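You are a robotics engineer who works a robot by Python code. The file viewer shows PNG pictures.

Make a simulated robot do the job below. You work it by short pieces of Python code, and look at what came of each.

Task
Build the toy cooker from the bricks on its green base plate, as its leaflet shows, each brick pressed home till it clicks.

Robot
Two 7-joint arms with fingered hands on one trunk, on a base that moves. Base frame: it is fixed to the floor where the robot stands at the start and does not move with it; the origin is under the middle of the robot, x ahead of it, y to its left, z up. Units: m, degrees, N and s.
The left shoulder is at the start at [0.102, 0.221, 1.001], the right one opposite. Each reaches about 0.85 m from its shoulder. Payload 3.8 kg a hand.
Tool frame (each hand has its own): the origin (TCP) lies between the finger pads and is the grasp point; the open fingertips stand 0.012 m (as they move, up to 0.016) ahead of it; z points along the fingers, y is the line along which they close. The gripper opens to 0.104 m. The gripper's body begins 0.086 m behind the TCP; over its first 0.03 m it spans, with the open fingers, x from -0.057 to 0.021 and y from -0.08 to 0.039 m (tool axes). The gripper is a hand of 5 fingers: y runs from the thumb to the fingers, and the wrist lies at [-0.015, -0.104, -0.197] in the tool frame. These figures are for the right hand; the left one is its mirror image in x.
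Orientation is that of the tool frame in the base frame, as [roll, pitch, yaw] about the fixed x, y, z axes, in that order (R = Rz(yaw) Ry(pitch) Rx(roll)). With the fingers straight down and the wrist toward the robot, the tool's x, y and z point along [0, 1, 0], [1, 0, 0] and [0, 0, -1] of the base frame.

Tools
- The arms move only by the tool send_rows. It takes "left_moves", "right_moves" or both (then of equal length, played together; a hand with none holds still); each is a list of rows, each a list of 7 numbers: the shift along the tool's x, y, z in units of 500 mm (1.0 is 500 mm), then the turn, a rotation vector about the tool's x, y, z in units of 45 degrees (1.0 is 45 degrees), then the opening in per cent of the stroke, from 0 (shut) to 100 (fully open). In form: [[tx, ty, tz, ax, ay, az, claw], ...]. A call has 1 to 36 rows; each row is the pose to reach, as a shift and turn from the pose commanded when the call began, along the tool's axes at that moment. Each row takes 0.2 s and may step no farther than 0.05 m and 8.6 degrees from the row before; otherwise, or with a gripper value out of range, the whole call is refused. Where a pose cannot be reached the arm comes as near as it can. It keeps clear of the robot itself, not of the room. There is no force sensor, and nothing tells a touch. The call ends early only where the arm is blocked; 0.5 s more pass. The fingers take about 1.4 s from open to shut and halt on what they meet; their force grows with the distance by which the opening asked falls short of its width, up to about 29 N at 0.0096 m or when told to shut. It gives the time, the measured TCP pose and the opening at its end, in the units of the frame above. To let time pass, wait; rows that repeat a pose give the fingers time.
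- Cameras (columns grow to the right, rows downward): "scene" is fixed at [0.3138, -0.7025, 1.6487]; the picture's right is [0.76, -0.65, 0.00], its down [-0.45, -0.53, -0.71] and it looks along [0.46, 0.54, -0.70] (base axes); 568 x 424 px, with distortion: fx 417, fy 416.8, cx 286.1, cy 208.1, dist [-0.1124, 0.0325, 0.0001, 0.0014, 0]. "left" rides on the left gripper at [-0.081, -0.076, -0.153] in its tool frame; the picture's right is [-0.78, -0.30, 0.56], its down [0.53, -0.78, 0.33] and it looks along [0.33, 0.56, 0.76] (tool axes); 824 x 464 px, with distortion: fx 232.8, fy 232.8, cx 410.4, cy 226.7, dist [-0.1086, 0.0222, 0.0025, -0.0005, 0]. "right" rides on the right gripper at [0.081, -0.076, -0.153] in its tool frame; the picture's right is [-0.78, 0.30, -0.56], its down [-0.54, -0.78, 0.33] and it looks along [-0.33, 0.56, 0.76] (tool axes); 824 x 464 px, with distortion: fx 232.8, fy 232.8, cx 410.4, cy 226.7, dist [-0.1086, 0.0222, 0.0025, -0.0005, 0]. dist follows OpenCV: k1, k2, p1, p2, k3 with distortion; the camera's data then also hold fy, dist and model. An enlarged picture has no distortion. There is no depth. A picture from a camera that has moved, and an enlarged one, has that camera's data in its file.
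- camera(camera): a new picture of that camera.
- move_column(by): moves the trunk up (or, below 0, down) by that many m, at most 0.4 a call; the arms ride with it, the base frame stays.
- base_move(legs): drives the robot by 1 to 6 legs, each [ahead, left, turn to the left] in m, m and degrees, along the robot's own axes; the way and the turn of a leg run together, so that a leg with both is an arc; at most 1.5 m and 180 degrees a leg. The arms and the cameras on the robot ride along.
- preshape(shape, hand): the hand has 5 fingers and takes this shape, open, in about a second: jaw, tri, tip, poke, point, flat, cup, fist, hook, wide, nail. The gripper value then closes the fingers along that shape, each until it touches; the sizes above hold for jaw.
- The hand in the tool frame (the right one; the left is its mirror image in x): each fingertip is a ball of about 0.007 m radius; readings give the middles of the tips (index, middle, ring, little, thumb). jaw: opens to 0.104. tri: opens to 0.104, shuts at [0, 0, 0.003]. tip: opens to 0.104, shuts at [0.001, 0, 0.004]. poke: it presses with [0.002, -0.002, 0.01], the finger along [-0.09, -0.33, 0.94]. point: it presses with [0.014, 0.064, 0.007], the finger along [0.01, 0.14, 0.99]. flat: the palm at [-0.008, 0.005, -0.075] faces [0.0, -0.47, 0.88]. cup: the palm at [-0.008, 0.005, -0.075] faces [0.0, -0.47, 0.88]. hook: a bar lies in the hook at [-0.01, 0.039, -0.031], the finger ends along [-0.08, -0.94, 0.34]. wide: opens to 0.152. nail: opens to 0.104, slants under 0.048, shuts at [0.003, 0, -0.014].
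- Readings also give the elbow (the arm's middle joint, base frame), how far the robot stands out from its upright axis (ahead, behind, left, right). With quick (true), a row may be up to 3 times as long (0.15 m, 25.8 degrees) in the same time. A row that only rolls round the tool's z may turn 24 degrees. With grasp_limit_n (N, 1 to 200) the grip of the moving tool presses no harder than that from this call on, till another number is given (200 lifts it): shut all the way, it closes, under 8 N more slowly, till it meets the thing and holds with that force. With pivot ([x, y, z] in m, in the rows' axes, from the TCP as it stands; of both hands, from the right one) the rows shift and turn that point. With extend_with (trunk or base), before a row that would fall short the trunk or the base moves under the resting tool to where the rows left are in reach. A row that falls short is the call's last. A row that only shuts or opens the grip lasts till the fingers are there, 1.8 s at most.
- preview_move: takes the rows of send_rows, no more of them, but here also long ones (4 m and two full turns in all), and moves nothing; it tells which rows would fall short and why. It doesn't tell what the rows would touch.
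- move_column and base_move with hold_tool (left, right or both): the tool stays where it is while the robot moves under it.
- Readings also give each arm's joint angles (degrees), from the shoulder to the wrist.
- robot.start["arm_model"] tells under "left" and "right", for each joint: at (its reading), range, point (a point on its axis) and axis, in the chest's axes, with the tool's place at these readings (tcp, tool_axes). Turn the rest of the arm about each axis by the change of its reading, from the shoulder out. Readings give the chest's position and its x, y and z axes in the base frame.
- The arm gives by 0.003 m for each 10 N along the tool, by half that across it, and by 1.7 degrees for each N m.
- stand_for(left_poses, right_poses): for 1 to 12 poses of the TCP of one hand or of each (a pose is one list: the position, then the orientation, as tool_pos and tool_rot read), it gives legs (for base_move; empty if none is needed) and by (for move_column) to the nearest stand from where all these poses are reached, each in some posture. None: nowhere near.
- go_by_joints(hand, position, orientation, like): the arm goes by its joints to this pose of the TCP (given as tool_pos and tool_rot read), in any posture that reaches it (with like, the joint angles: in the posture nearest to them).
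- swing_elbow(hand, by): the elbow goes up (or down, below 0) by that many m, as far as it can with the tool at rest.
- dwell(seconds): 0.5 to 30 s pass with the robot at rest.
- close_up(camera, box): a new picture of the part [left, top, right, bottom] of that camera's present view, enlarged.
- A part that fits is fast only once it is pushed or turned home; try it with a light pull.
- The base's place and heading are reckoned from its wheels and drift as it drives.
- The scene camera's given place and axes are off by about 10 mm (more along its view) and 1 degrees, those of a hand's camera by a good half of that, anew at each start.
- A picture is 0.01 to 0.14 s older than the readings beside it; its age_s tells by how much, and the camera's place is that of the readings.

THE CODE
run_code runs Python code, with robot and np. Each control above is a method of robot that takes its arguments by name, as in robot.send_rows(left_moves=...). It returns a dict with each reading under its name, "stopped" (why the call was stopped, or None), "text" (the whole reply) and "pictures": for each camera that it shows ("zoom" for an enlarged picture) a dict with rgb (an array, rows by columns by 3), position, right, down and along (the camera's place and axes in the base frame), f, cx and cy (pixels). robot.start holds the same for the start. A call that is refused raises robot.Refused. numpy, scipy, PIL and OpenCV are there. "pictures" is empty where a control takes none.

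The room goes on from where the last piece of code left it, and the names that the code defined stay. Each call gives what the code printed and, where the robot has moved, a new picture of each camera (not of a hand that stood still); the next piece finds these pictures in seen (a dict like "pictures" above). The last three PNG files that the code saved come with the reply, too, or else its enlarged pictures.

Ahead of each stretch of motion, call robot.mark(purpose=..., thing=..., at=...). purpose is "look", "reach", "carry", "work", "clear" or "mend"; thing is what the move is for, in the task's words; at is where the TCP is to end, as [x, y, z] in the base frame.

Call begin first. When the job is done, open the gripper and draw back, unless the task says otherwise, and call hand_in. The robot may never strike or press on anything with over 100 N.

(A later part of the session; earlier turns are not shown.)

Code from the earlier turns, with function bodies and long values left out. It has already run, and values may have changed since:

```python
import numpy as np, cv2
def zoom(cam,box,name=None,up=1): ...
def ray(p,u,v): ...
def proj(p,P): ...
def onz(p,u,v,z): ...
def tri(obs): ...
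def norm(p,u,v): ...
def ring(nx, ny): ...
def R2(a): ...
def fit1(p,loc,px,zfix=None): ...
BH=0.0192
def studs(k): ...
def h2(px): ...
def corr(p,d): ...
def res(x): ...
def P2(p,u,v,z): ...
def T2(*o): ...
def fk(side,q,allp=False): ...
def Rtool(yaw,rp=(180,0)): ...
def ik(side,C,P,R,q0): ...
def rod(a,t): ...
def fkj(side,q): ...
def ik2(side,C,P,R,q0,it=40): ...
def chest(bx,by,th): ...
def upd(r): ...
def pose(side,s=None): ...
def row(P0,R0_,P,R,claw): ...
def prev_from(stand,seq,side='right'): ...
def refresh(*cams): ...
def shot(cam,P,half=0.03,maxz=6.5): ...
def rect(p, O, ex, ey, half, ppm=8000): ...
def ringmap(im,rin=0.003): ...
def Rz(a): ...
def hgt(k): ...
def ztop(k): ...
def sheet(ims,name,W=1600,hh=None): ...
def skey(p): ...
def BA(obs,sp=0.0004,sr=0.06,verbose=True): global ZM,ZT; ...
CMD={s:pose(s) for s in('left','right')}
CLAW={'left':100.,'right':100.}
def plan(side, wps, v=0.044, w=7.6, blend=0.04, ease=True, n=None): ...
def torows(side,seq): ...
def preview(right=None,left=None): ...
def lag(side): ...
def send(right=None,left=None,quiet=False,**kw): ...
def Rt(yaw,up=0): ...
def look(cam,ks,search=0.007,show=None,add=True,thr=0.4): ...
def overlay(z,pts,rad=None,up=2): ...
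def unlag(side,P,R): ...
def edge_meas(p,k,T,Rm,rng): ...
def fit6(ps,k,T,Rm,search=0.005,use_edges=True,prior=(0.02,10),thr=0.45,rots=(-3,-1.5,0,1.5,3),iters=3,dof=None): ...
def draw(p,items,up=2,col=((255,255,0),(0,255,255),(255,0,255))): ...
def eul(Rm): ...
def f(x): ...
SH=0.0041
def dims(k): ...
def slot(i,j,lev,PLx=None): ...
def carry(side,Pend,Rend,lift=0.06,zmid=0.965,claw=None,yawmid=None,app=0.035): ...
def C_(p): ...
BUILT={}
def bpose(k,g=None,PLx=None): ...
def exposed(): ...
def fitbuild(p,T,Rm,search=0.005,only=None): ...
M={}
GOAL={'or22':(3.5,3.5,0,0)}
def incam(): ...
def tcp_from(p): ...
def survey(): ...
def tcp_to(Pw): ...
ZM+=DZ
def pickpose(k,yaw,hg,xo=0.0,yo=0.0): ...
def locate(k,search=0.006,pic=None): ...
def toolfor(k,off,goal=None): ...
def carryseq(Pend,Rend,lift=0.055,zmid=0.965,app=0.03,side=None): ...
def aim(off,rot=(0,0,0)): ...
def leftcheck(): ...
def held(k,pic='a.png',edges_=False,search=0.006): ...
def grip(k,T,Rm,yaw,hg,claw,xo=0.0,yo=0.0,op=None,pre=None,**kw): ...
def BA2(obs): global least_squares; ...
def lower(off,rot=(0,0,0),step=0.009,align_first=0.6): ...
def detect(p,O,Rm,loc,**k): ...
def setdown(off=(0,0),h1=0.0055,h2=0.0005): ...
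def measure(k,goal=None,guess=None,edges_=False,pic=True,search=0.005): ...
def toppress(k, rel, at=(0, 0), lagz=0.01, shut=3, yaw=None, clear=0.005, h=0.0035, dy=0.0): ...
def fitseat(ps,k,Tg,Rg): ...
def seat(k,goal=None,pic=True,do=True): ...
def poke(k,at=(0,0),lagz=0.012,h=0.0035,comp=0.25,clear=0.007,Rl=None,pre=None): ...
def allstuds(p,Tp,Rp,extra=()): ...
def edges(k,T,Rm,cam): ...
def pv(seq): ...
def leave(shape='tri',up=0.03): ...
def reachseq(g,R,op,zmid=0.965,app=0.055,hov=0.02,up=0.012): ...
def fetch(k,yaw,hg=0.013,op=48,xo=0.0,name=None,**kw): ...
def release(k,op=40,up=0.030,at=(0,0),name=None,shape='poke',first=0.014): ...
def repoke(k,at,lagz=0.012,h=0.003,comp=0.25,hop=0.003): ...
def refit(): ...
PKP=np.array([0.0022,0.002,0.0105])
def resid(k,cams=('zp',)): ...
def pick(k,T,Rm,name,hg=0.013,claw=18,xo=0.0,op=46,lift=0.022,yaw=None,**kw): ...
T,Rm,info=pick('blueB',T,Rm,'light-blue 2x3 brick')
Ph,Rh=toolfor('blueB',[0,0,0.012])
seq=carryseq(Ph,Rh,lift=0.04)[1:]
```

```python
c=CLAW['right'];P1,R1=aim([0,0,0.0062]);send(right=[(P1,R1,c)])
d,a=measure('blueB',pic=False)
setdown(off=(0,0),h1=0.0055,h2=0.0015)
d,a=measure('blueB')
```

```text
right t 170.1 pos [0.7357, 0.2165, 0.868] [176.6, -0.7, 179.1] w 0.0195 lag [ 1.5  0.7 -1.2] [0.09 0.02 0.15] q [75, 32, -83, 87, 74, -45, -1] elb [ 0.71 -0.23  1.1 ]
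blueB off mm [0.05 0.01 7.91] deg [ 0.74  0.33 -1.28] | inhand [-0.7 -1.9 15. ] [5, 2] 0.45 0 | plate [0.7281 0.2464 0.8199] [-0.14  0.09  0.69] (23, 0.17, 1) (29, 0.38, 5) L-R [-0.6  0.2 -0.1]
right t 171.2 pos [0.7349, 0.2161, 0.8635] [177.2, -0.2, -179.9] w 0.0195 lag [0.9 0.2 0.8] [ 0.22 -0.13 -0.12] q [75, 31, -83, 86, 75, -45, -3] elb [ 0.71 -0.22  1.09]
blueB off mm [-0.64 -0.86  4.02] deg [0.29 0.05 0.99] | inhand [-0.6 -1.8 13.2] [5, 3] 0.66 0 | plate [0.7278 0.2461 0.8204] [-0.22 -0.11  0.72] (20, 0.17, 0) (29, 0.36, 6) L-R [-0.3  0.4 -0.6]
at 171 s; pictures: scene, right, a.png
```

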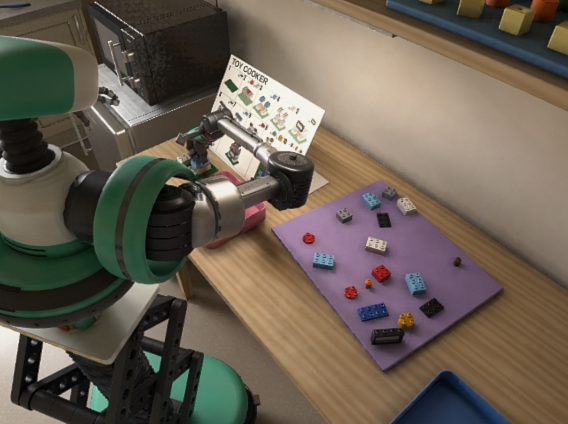

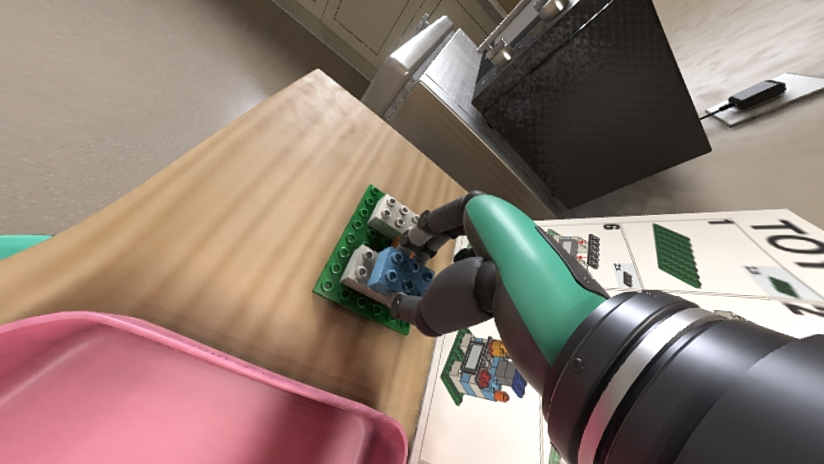

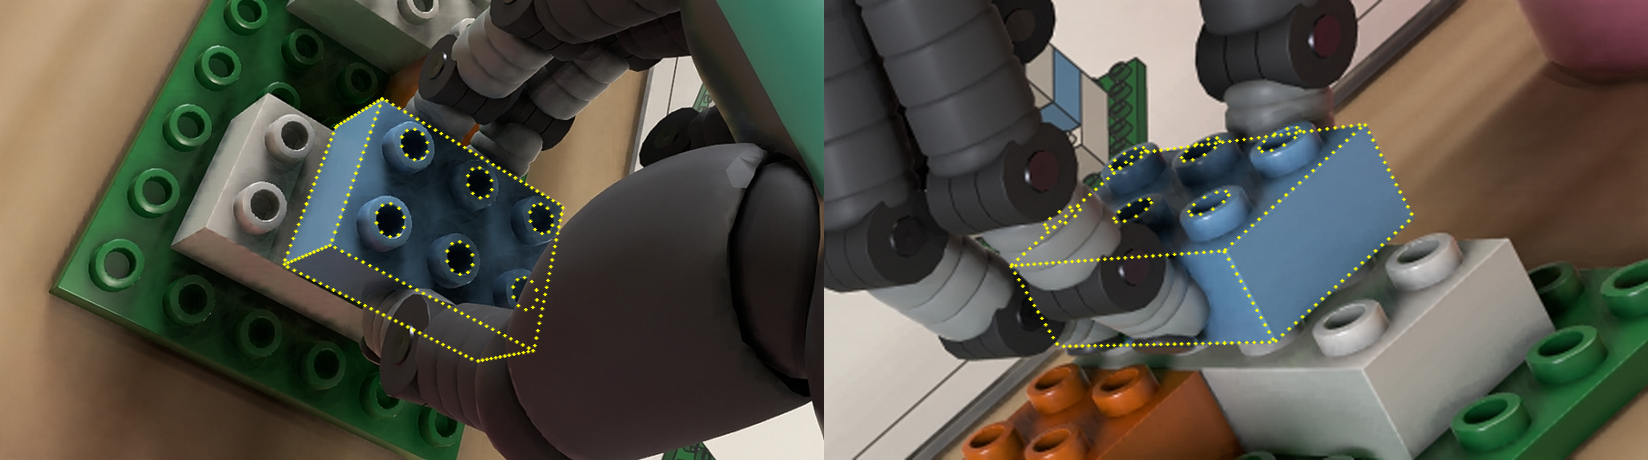

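```python
c=CLAW['right']
P1,R1=aim([0.0001,0.0001,0.0055],rot=(0,0,0.3));P2_,R2_=aim([0.0001,0.0001,0.0035],rot=(0,0,0.3))
send(right=[(P1,R1,c),(P2_,R2_,c)])
d,a=measure('blueB')
```

```text
right t 172.1 pos [0.7362, 0.2166, 0.8616] [177.9, -0.2, 179.6] w 0.0185 lag [ 1.5 -0.4 -0.6] [-0.19 -0.07  0.07] q [76, 31, -84, 85, 74, -46, -2] elb [ 0.71 -0.22  1.1 ]
blueB off mm [ 0.07 -0.07  3.16] deg [-0.32  0.11 -0.24] | inhand [-0.2 -1.6 13.5] [5, 3] 0.53 0 | plate [0.7266 0.2473 0.8189] [-0.18  0.01  0.73] (20, 0.13, 0) (30, 0.48, 5) L-R [ 0.5 -0.9  1. ]
at 172 s; pictures: scene, a.png
```

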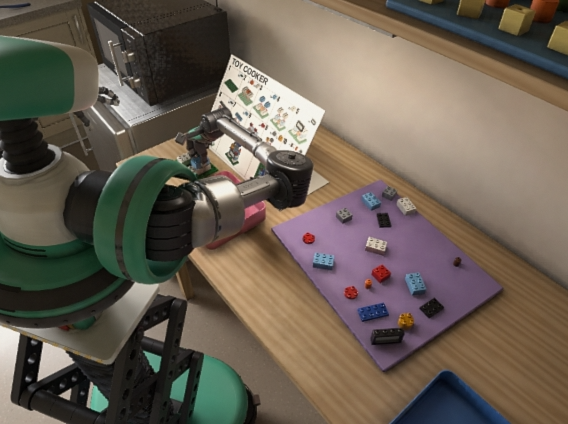

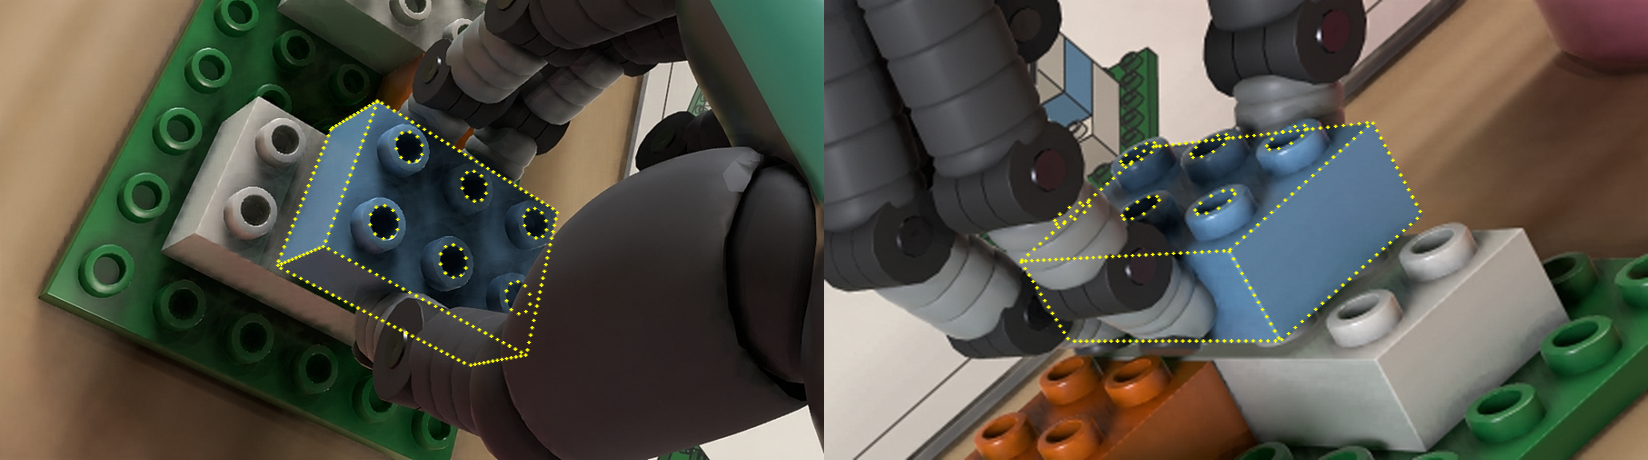

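```python
release('blueB',at=(0,0.0),name='light-blue 2x3 brick')
d,a=seat('blueB',pic=False)
Tg,Rg=bpose('w24B',None,(M['Tp'],M['Rp']));M['Tg']=Tg
Pc,Rc=CMD['right'];top=tcp_to(Tg+M['Rp']@[0.016,0.001,0]+[0,0,BH]-Rc@PKP)
robot.mark(purpose='work',thing='white 2x4 brick',at=top.tolist())
pre=[(np.r_[Pc[:2]*.6+top[:2]*.4,Pc[2]],Rc,100.),(np.r_[Pc[:2]*.1+top[:2]*.9,Pc[2]-0.010],Rc,100.)]
r=poke('w24B',at=(0.016,0.001),lagz=0.014,h=0.0005,pre=pre);print(r['right_fingertips'][0])
d,a=resid('w24B',cams=('zp','zl'))
```

```text
right t 174.3 pos [0.7367, 0.2146, 0.8921] [179.7, 0.0, 179.6] w 0.0433 lag [-0.2  0.7 -0.1] [ 0.3  -0.    0.07] q [79, 31, -84, 87, 76, -50, -1] elb [ 0.72 -0.22  1.11]
blueB SEAT off mm [-0.01 -0.15  3.05] deg [-0.45  0.51 -0.05] [2, 4] 173 tcp-slot [ 0.6 -3.2 45.6] plate [0.728  0.2474 0.8196] [-0.18 -0.09  1.05] (27, 0.17, 0) (31, 0.32, 5) L-R [-0.1  0.   0.3]
right t 177.6 pos [0.7471, 0.2802, 0.8562] [178.8, 0.1, 179.6] w 0.0 lag [ 1.8  3.7 13.3] [ 1.2  -0.11  0.07] q [77, 16, -84, 65, 79, -45, -10] elb [ 0.69 -0.15  1.09]
[0.0026, 0.0003, 0.003]
zp w24B [((-24, 8), (0.1, 0.1)), ((-8, 8), (0.1, 0.1)), ((8, 8), (-0.0, 0.1)), ((8, -8), (0.0, 0.1)), ((-8, -8), (0.1, 0.1)), ((-24, -8), (0.1, -0.0))]
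zl w24B [((-24, 8), (0.2, -0.0)), ((-8, -8), (0.1, 0.1)), ((-24, -8), (0.2, -0.0))]
w24B SEAT off mm [ 0.07 -0.09  0.07] deg [ 0.21 -0.25  0.18] [6, 3] 288 tcp-slot [18.7 -0.8 29.8] 
plate [0.728  0.2481 0.8197] [-0.34  0.09  1.11] (23, 0.25, 0) (23, 0.2, 0) L-R [0.3 0.6 0.4]
at 178 s; pictures: scene, right, a.png
```

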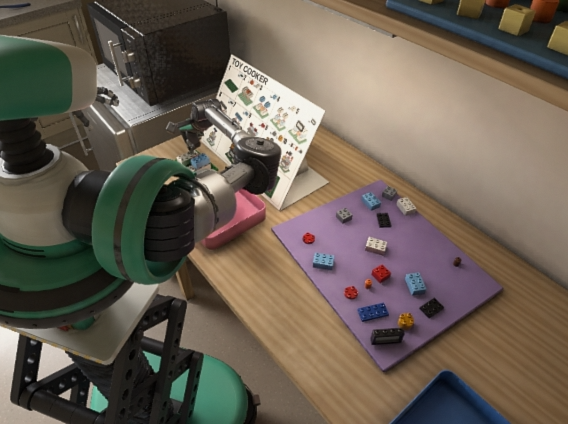

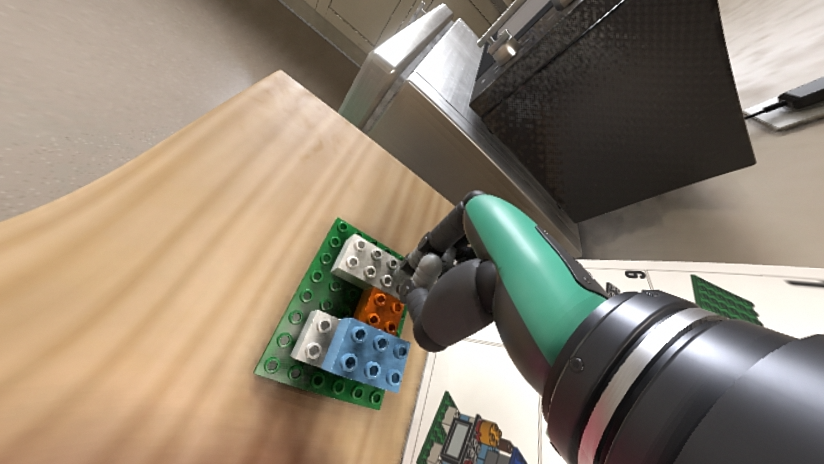

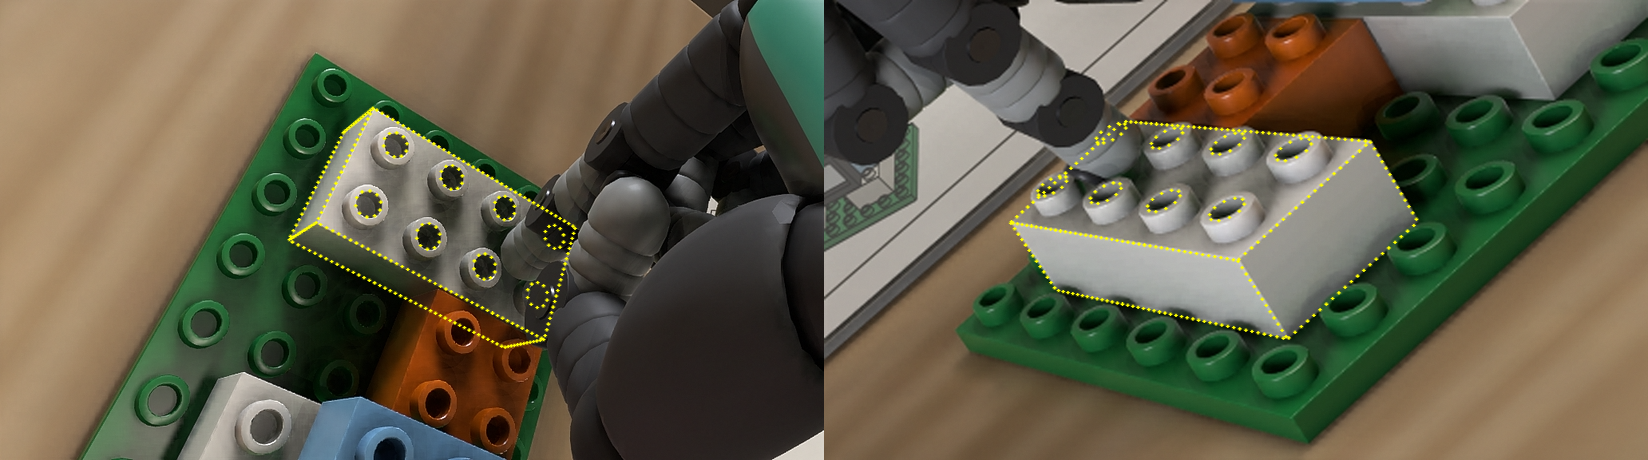

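```python
def hop_poke(k,at=(0,0),lagz=0.012,h=0.0035,clr=0.0,name=None,comp=0.25):
    # from a loaded press elsewhere: unload, rise, cross, press
    Pu,Ru=M['unload'];c=CLAW['right']
    Tg,Rg=bpose(k,GOAL[k],(M['Tp'],M['Rp']));M['Tg']=Tg
    # use the unloaded pose as the reference for the commanded frame
    top=Pu+(Tg+M['Rp']@[at[0],at[1],0]+[0,0,hgt(k)]-M['lastpt'])
    zc=max(Pu[2]+clr,top[2]+h)+SH+0.006;ty=Ru[:,1]*[1,1,0]
    robot.mark(purpose='work',thing=name or k,at=top.tolist())
    seq=[(Pu+[0,0,0.002],Ru,c),(np.r_[Pu[:2]*.92+top[:2]*.08,zc-0.003],Ru,c)]
    if np.linalg.norm((top-Pu)[:2])>0.03: seq+=[(np.r_[Pu[:2]*.45+top[:2]*.55,zc+0.002],Ru,c)]
    seq+=[(np.r_[top[:2],zc-0.001],Ru,c),(top+[0,0,h+0.002],Ru,c),(top+[0,0,-lagz*.35]-ty*comp*lagz*.45,Ru,c),(top+[0,0,-lagz]-ty*comp*lagz,Ru,c)]
    M['unload']=(top,Ru);M['lastpt']=Tg+M['Rp']@[at[0],at[1],0]+[0,0,hgt(k)]
    return send(right=seq)
M['lastpt']=bpose('w24B',None,(M['Tp'],M['Rp']))[0]+M['Rp']@[0.017,0.001,0]+[0,0,BH]
r=hop_poke('blueB',lagz=0.012,name='light-blue 2x3 brick');print(r['right_fingertips'][0])
d,a=resid('blueB',cams=('zp','zl'))
```

```text
right t 179.3 pos [0.7393, 0.2154, 0.8765] [179.1, 0.3, 179.7] w 0.0 lag [ 1.7  3.5 12. ] [ 0.9  -0.31  0.17] q [78, 30, -84, 85, 76, -47, -2] elb [ 0.71 -0.22  1.11]
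[0.0025, -0.0036, 0.0014]
blueB SEAT off mm [-0.13  0.05  1.26] deg [ 5.6   0.27 -0.12] [2, 2] 134 tcp-slot [ 2.4 -1.9 30.4] 
plate [0.7286 0.2482 0.8201] [-0.17  0.04  1.04] (26, 0.13, 0) (31, 0.29, 1) L-R [-1.8 -0.8  0.5]
at 179 s; pictures: scene, right, a.png
```

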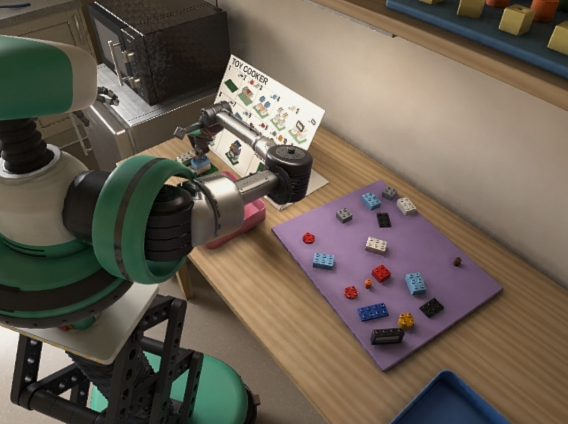

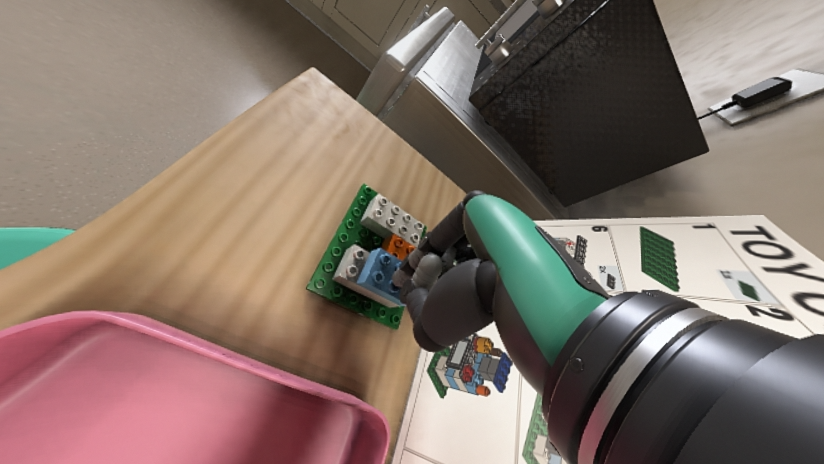

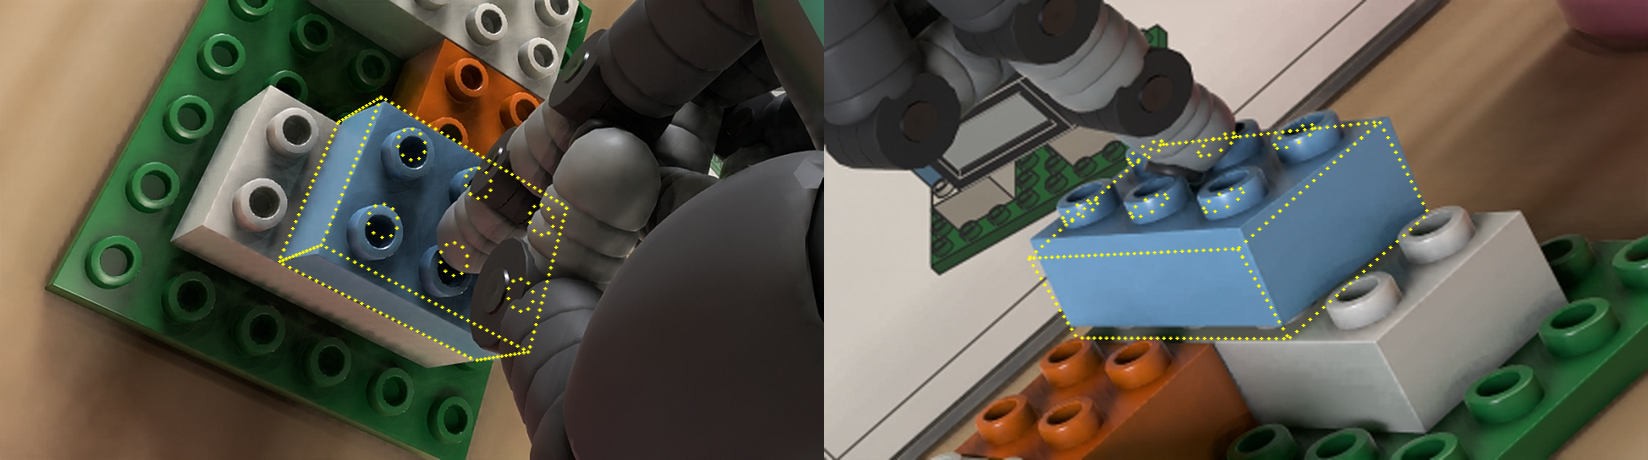

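```python
def lean(dx,dy,dz=0.0):
    Pc,Rc=CMD['right'];v=M['Rp']@np.array([dx,dy,0])+[0,0,dz];c=CLAW['right']
    r=send(right=[(Pc+v*.5,Rc,c),(Pc+v,Rc,c)]);print(r['right_fingertips'][0])
lean(0,0.006,-0.002)
d,a=resid('blueB',cams=('zp','zl'))
```

```text
right t 180.0 pos [0.74, 0.2201, 0.8747] [179.4, 0.2, 179.7] w 0.0 lag [ 2.5  2.2 12.2] [ 0.6  -0.2   0.17] q [78, 29, -84, 84, 76, -48, -2] elb [ 0.71 -0.21  1.1 ]
[0.0023, -0.0046, 0.0012]
zp blueB [((-16, 8), (-0.2, -0.0)), ((-16, -8), (-0.2, 0.0))]
blueB SEAT off mm [-0.07 -0.18 -0.2 ] deg [-0.13  0.24 -0.19] [2] 163 tcp-slot [ 2.8  3.  28.1] 
plate [0.7288 0.247  0.8212] [-0.22 -0.05  1.04] (27, 0.19, 0) (30, 0.27, 1) L-R [-2.2  0.7 -0.6]
at 180 s; pictures: scene, right, a.png
```

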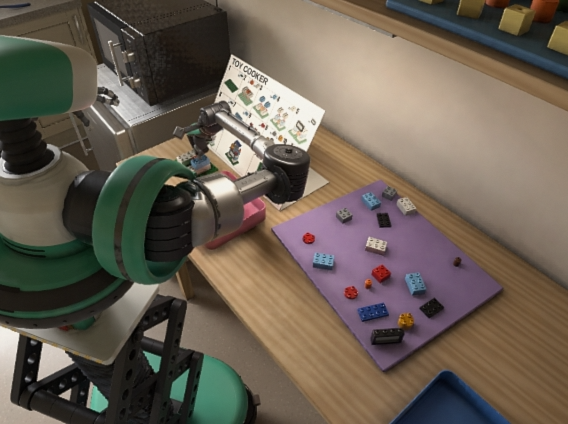

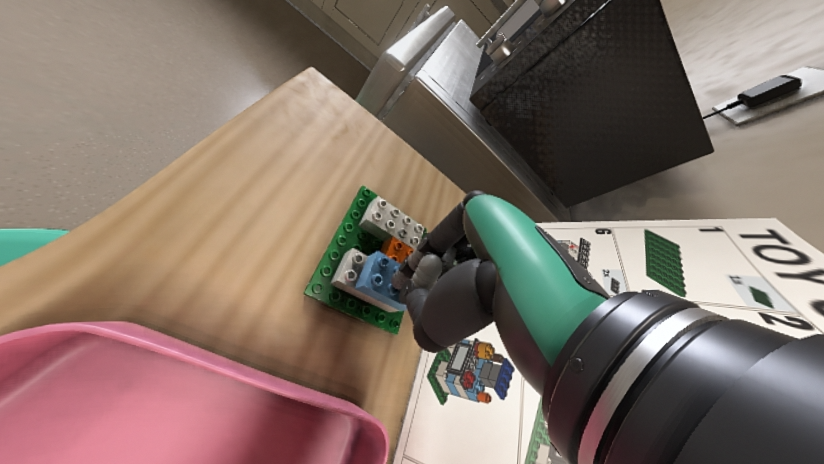

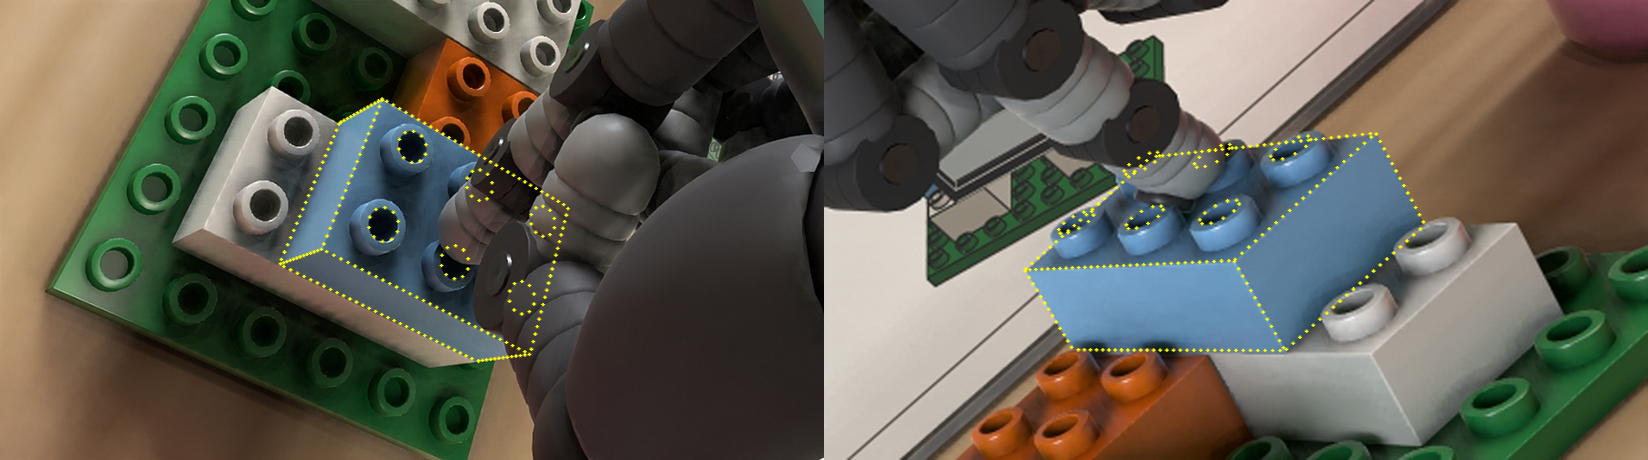

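```python
BUILT['blueB']=GOAL['blueB']
leave()
def report(keys=None):
    print(survey())
    for nm in ('zp','zl'):
        for k,l,e,sc in allstuds(M[nm],M['Tp'],M['Rp']):
            if k!='plate' and (keys is None or k in keys): print(nm,k,np.round(e*1e3,1).tolist())
report()
d,a=seat('blueB',do=False,pic=False)
T,Rm=fetch('blueC',128,name='light-blue 2x3 brick')
```

```text
plate [0.7287 0.2486 0.8202] [ 0.01 -0.06  1.06] (37, 0.16, 0) (37, 0.29, 1) L-R [-1.7  0.2 -0.5]
zp or22 [[-0.0, 0.1], [-0.1, -0.1]]
zp w24A [[-0.0, 0.0], [0.0, 0.1]]
zp w24B [[0.1, 0.0], [0.1, 0.1], [0.0, 0.0], [-0.0, -0.1], [0.0, -0.0], [0.1, 0.1], [0.1, -0.0], [0.1, 0.1]]
zp blueB [[-0.0, 0.0], [-0.0, -0.0], [-0.1, -0.1], [-0.0, -0.1], [-0.0, 0.0], [-0.1, 0.0]]
zl or22 [[-0.0, 0.0], [0.1, -0.1]]
zl w24A [[-0.2, 0.2]]
zl w24B [[0.1, 0.0], [0.1, -0.0], [0.1, 0.1], [0.1, 0.0], [0.1, -0.0], [0.0, 0.1], [0.1, 0.1], [0.1, 0.1]]
zl blueB [[-0.1, 0.1], [0.1, 0.0], [-0.2, 0.0], [-0.0, -0.2], [-0.1, 0.1], [-0.1, 0.1]]
blueB SEAT off mm [ 0.04 -0.24 -0.1 ] deg [-0.4   0.19 -0.13] [6, 6] 157 tcp-slot [ 1.4 -3.8 60.5] 
right t 185.7 pos [0.7721, -0.2888, 0.8637] [-179.6, -0.1, 128.3] w 0.0492 lag [ 0.1 -0.4 -1.2] [-0.17  0.38  0.3 ] q [74, 122, -100, 131, 70, -24, 13] elb [ 0.48 -0.54  1.23]
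plate by left cam [0.7269 0.2486 0.8198] [-0.18  0.07  0.88] (37, 0.17, 0)
blueC at [ 0.7718 -0.2886  0.832 ] [-0.000e+00 -1.000e-02 -5.173e+01] vs [ 7.720000e-01 -2.884000e-01  3.082353e+02] [6] 0.05 tcp-cmd [ 0.7 -0.8 -0.7]
at 186 s; pictures: scene, right, a.png
```

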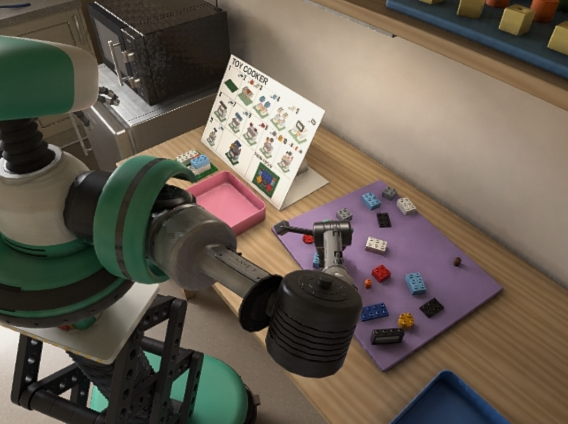

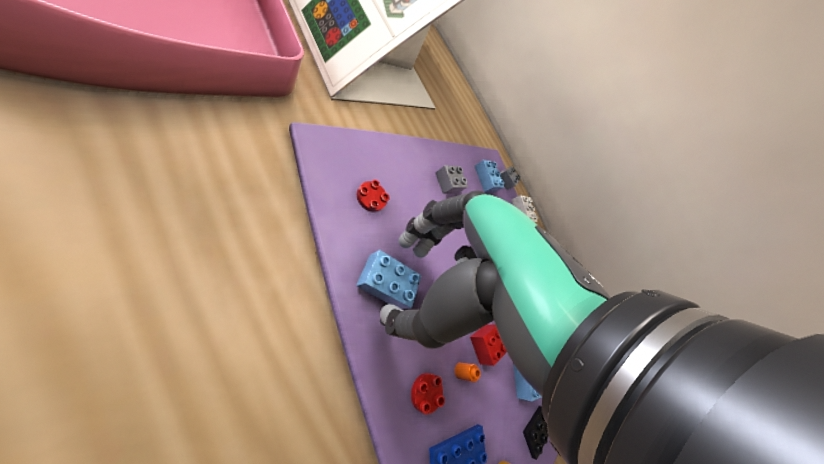

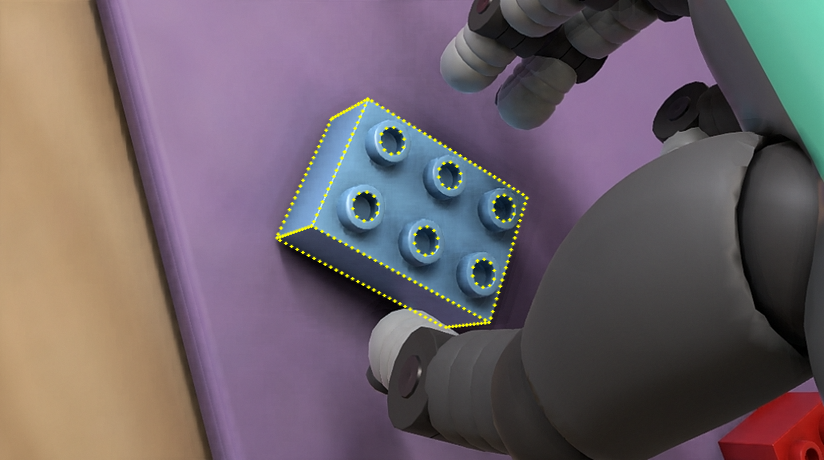

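```python
def bring(k,off=(0,0,0.011),lift=0.04,zmid=0.965,app=0.03,**kw):
    i=M['inh'][0]
    if not(0.009<i[2]<0.0185): raise RuntimeError('in-hand height %s'%i)
    Ph,Rh=toolfor(k,list(off));print(np.round(Ph,4),eul(Rh))
    seq=carryseq(Ph,Rh,lift=lift,zmid=zmid,app=app)[1:];pv(seq);send(right=seq)
    return measure(k,**kw)
GOAL['blueC']=(1.5,3,1,0)
T,Rm,info=pick('blueC',T,Rm,'light-blue 2x3 brick')
assert info['ns'][0]>=4 and T[2]>ZM+0.015
d,a=bring('blueC')
```

```text
right t 187.5 pos [0.7712, -0.2885, 0.8467] [179.7, -0.1, 128.2] w 0.0213 lag [ 0.  -0.7  1. ] [0.13 0.03 0.19] q [74, 120, -104, 130, 65, -21, 17] elb [ 0.49 -0.54  1.22]
[[0.0097, 0.016, 0.0045], [-0.0088, 0.0177, 0.004], [-0.0248, -0.007, -0.058], [-0.0357, -0.008, -0.0632], [-0.0005, -0.0178, 0.0033]]
blueC gripped [ 0.7717 -0.2886  0.8311] [ -0.46   0.15 -50.61] inhand [ 0.5  0.  14.6] [5] 0.09
right t 188.4 pos [0.7701, -0.2888, 0.8665] [179.7, -0.1, 128.3] w 0.0205 lag [-1.1 -1.  -1.2] [0.13 0.03 0.29] q [73, 122, -100, 132, 70, -23, 14] elb [ 0.48 -0.54  1.23]
blueC held [ 0.7706 -0.2892  0.8518] [ -1.25  -0.25 -50.23] inhand [-0.  -0.4 14.8] [5] 0.06
[0.7361 0.2809 0.8711] [178.61  -0.3  179.57]
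right t 192.3 pos [0.7363, 0.2795, 0.8706] [178.6, -0.4, 179.6] w 0.0195 lag [ 0.2 -1.4 -0.5] [0.01 0.1  0.03] q [77, 17, -82, 69, 77, -48, -6] elb [ 0.69 -0.15  1.1 ]
blueC off mm [ 2.05 -2.63  9.15] deg [ 0.64  0.16 -0.6 ] | inhand [-0.1 -0.5 15.2] [5, 3] 0.44 0 | plate [0.7279 0.2497 0.8188] [-0.16 -0.09  0.89] (29, 0.21, 0) (27, 0.28, 0) L-R [-0.6 -1.   0.8]
at 192 s; pictures: scene, right, b.png, a.png
```

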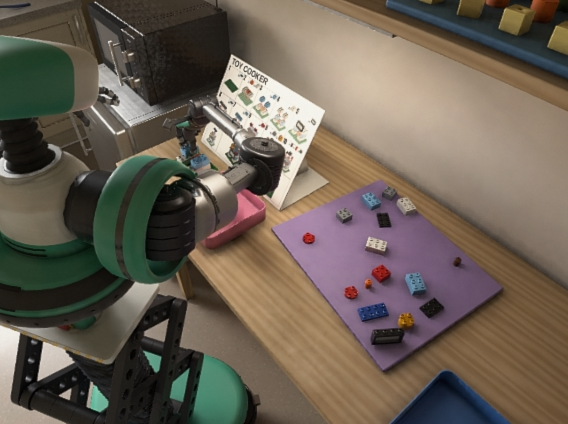

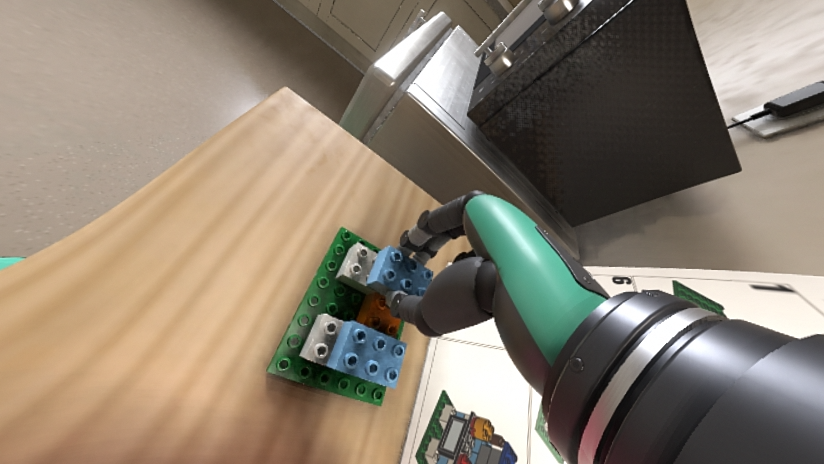

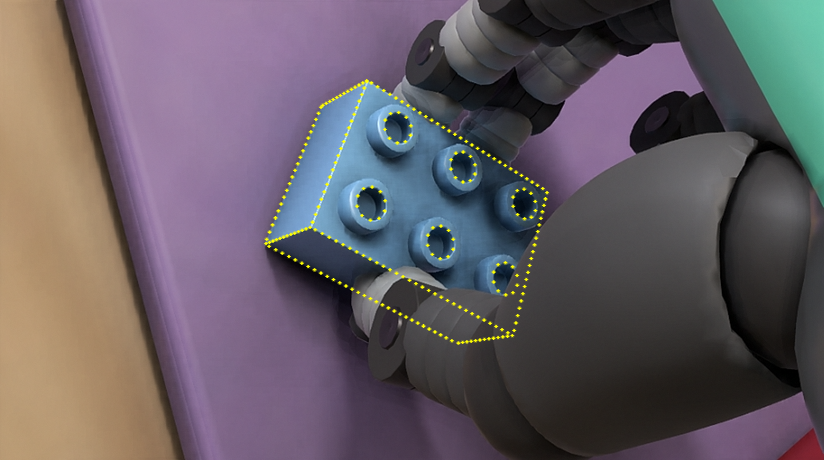

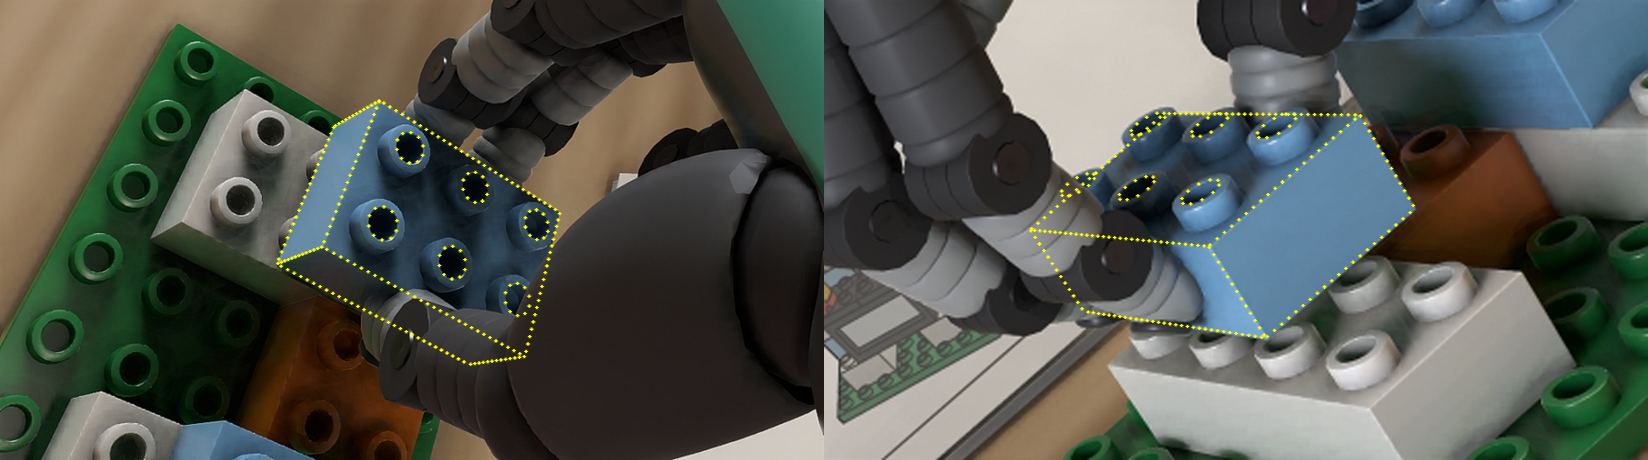

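```python
def settle(k,edges_=False,hal=0.0058,h2=0.0022,tol=0.0009):
    c=CLAW['right']
    for it in range(2):
        if it>0 and np.linalg.norm(M['d'][:2])<tol: break
        P1,R1=aim([0,0,min(hal,M['d'][2])],rot=M['a']*(0.25 if it==0 else 0.6));P0,R0_=CMD['right']
        n=1 if np.linalg.norm(P1-P0)<0.007 else 2
        send(right=[(np.r_[P1[:2],P0[2]*.4+P1[2]*.6],R1,c)]*(n-1)+[(P1,R1,c)],quiet=True);measure(k,pic=False,edges_=edges_)
    P1,R1=aim([0,0,min(0.005,M['d'][2])],rot=M['a']*.65);P2_,R2_=aim([0,0,h2],rot=M['a']*.65)
    send(right=[(P1,R1,c),(P2_,R2_,c)]);return measure(k,edges_=edges_)
def nudge(k,edges_=False,up=0.0012,dn=0.0008,g=0.4):
    c=CLAW['right'];h=M['d'][2]
    P1,R1=aim([0,0,h+up],rot=M['a']*g);P2_,R2_=aim([0,0,h-dn],rot=M['a']*g)
    send(right=[(P1,R1,c),(P2_,R2_,c)]);return measure(k,edges_=edges_)
d,a=settle('blueC')
```

```text
blueC off mm [-0.36 -0.16  6.68] deg [-0.06  0.16 -0.45] | inhand [ 0.  -0.7 14.7] [5, 3] 0.49 0 | plate [0.7276 0.2487 0.8188] [-0.2  -0.05  0.9 ] (29, 0.19, 0) (27, 0.34, 2) L-R [-0.3 -0.1  0.7]
right t 193.8 pos [0.7336, 0.2831, 0.8636] [178.9, 0.1, -179.8] w 0.0209 lag [-0.8 -0.6  0.4] [ 0.17 -0.21  0.03] q [78, 16, -84, 68, 78, -47, -7] elb [ 0.69 -0.15  1.09]
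blueC off mm [-0.28  0.79  4.09] deg [-0.74  0.05 -0.4 ] | inhand [-0.4 -0.8 14.4] [5, 3] 0.57 0 | plate [0.7273 0.2494 0.8201] [-0.16  0.01  0.94] (29, 0.24, 0) (25, 0.16, 0) L-R [ 0.  -0.8 -0.6]
at 194 s; pictures: scene, right, a.png
```

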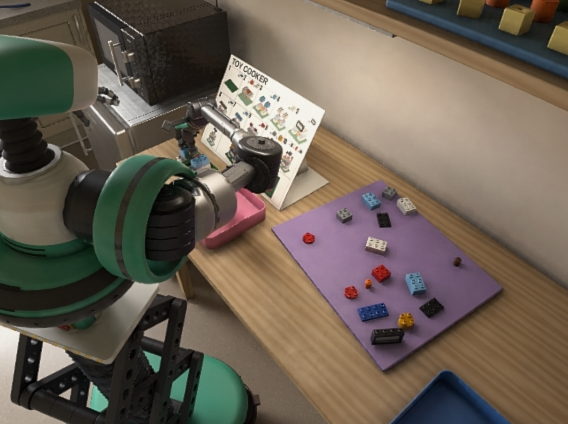

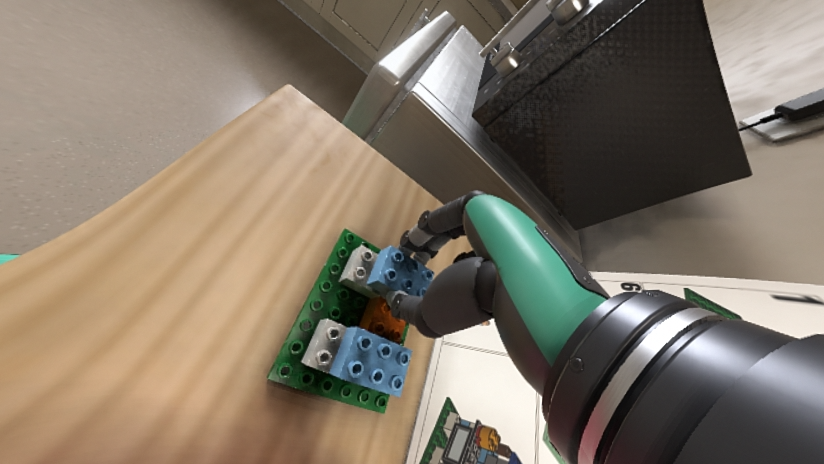

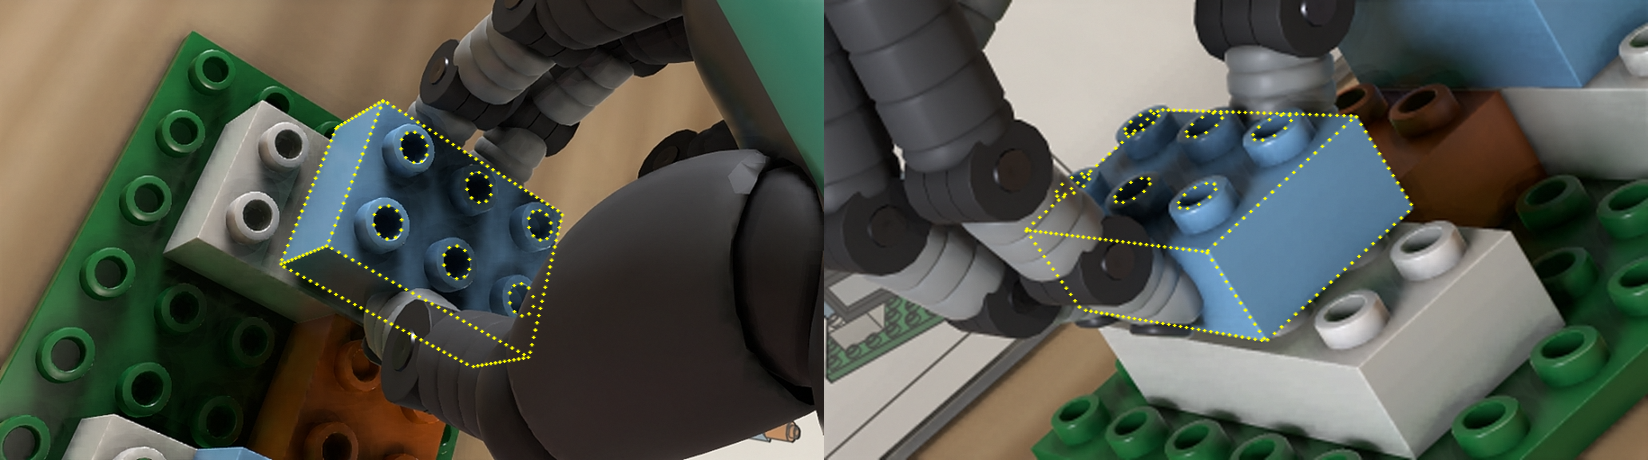

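```python
c=CLAW['right']
P1,R1=aim([0,0,0.0042],rot=M['a']*.5);P2_,R2_=aim([0,0,0.0025],rot=M['a']*.5)
send(right=[(P1,R1,c),(P2_,R2_,c)]);d,a=measure('blueC')
```

```text
right t 194.7 pos [0.7346, 0.2836, 0.8637] [178.9, 0.1, -179.8] w 0.0219 lag [-0.   0.8  2.1] [-0.2  -0.19 -0.17] q [77, 16, -84, 68, 78, -46, -7] elb [ 0.69 -0.15  1.1 ]
blueC off mm [ 0.24 -0.25  3.21] deg [-0.8  -0.08 -0.23] | inhand [-0.2 -0.7 14.3] [5, 3] 0.49 0 | plate [0.7278 0.2489 0.8189] [0.01 0.04 1.14] (29, 0.23, 0) (28, 0.28, 1) L-R [-0.5 -0.2  0.6]
at 195 s; pictures: scene, a.png
```

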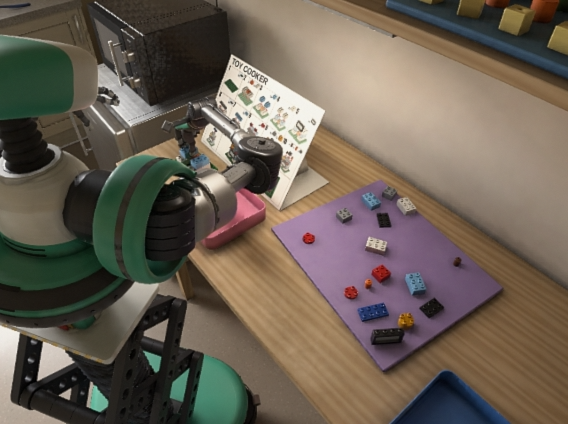

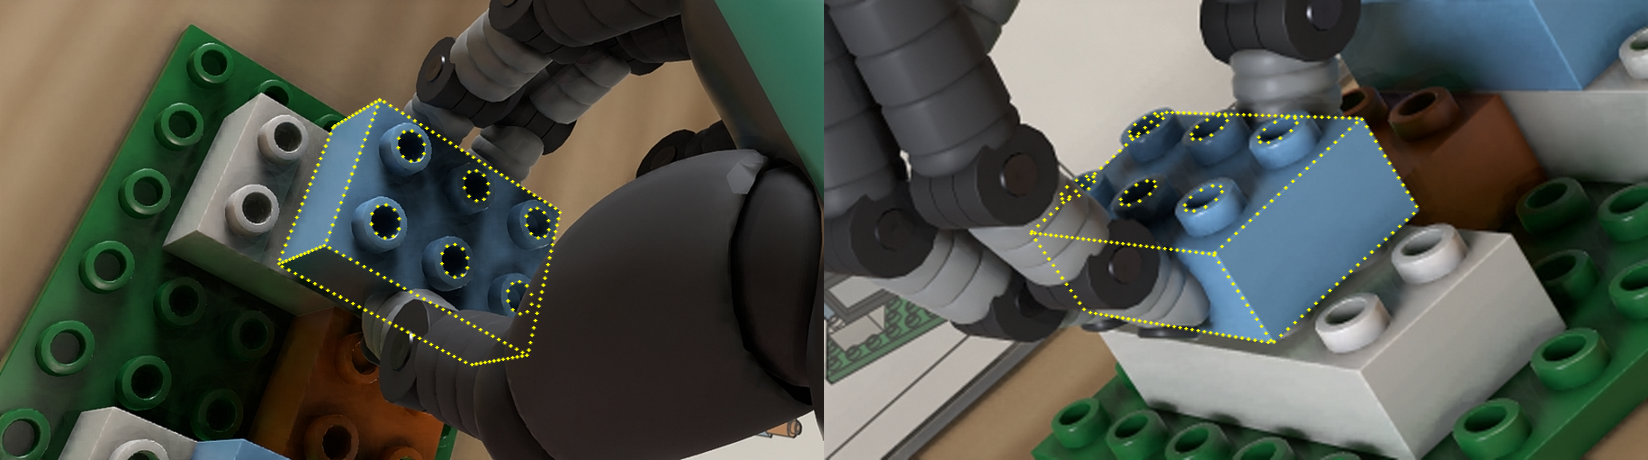

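```python
release('blueC',op=39,name='light-blue 2x3 brick')
d,a=seat('blueC',pic=False)
assert np.linalg.norm(d[:2])<0.0008 and d[2]<0.0039
r=poke('blueC',at=(0,0),lagz=0.013,comp=-0.12);print(r['right_fingertips'][0])
d,a=resid('blueC',cams=('zp','zl'))
```

```text
right t 196.9 pos [0.7373, 0.2798, 0.8915] [-179.8, 0.1, -179.6] w 0.0413 lag [ 0.5 -0.9 -0.1] [-0.2  -0.1   0.03] q [80, 17, -82, 69, 78, -51, -6] elb [ 0.7  -0.15  1.11]
blueC SEAT off mm [ 0.   -0.13  2.97] deg [-0.41  0.59  0.1 ] [2, 4] 165 tcp-slot [ 2.1 -2.9 45.9] plate [0.7275 0.25   0.8193] [-0.16  0.    1.09] (32, 0.22, 0) (29, 0.22, 2) L-R [-0.3 -1.3  0.3]
right t 199.8 pos [0.7386, 0.2871, 0.873] [179.3, 0.3, -179.6] w 0.0001 lag [ 1.7  4.1 10.6] [ 0.7  -0.3   0.03] q [78, 15, -82, 66, 78, -48, -9] elb [ 0.69 -0.14  1.1 ]
[0.0021, -0.0058, 0.0006]
zp blueC [((-16, 8), (-0.1, -0.0)), ((-16, -8), (-0.1, -0.1))]
blueC SEAT off mm [ 0.01 -0.12 -0.12] deg [ 0.23  0.41 -0.1 ] [2] 114 tcp-slot [ 3.1  4.  27.7] 
plate [0.7276 0.2482 0.8194] [-0.13 -0.04  1.01] (32, 0.22, 0) (29, 0.2, 0) L-R [-1.3 -0.8  2. ]
at 200 s; pictures: scene, right, a.png
```

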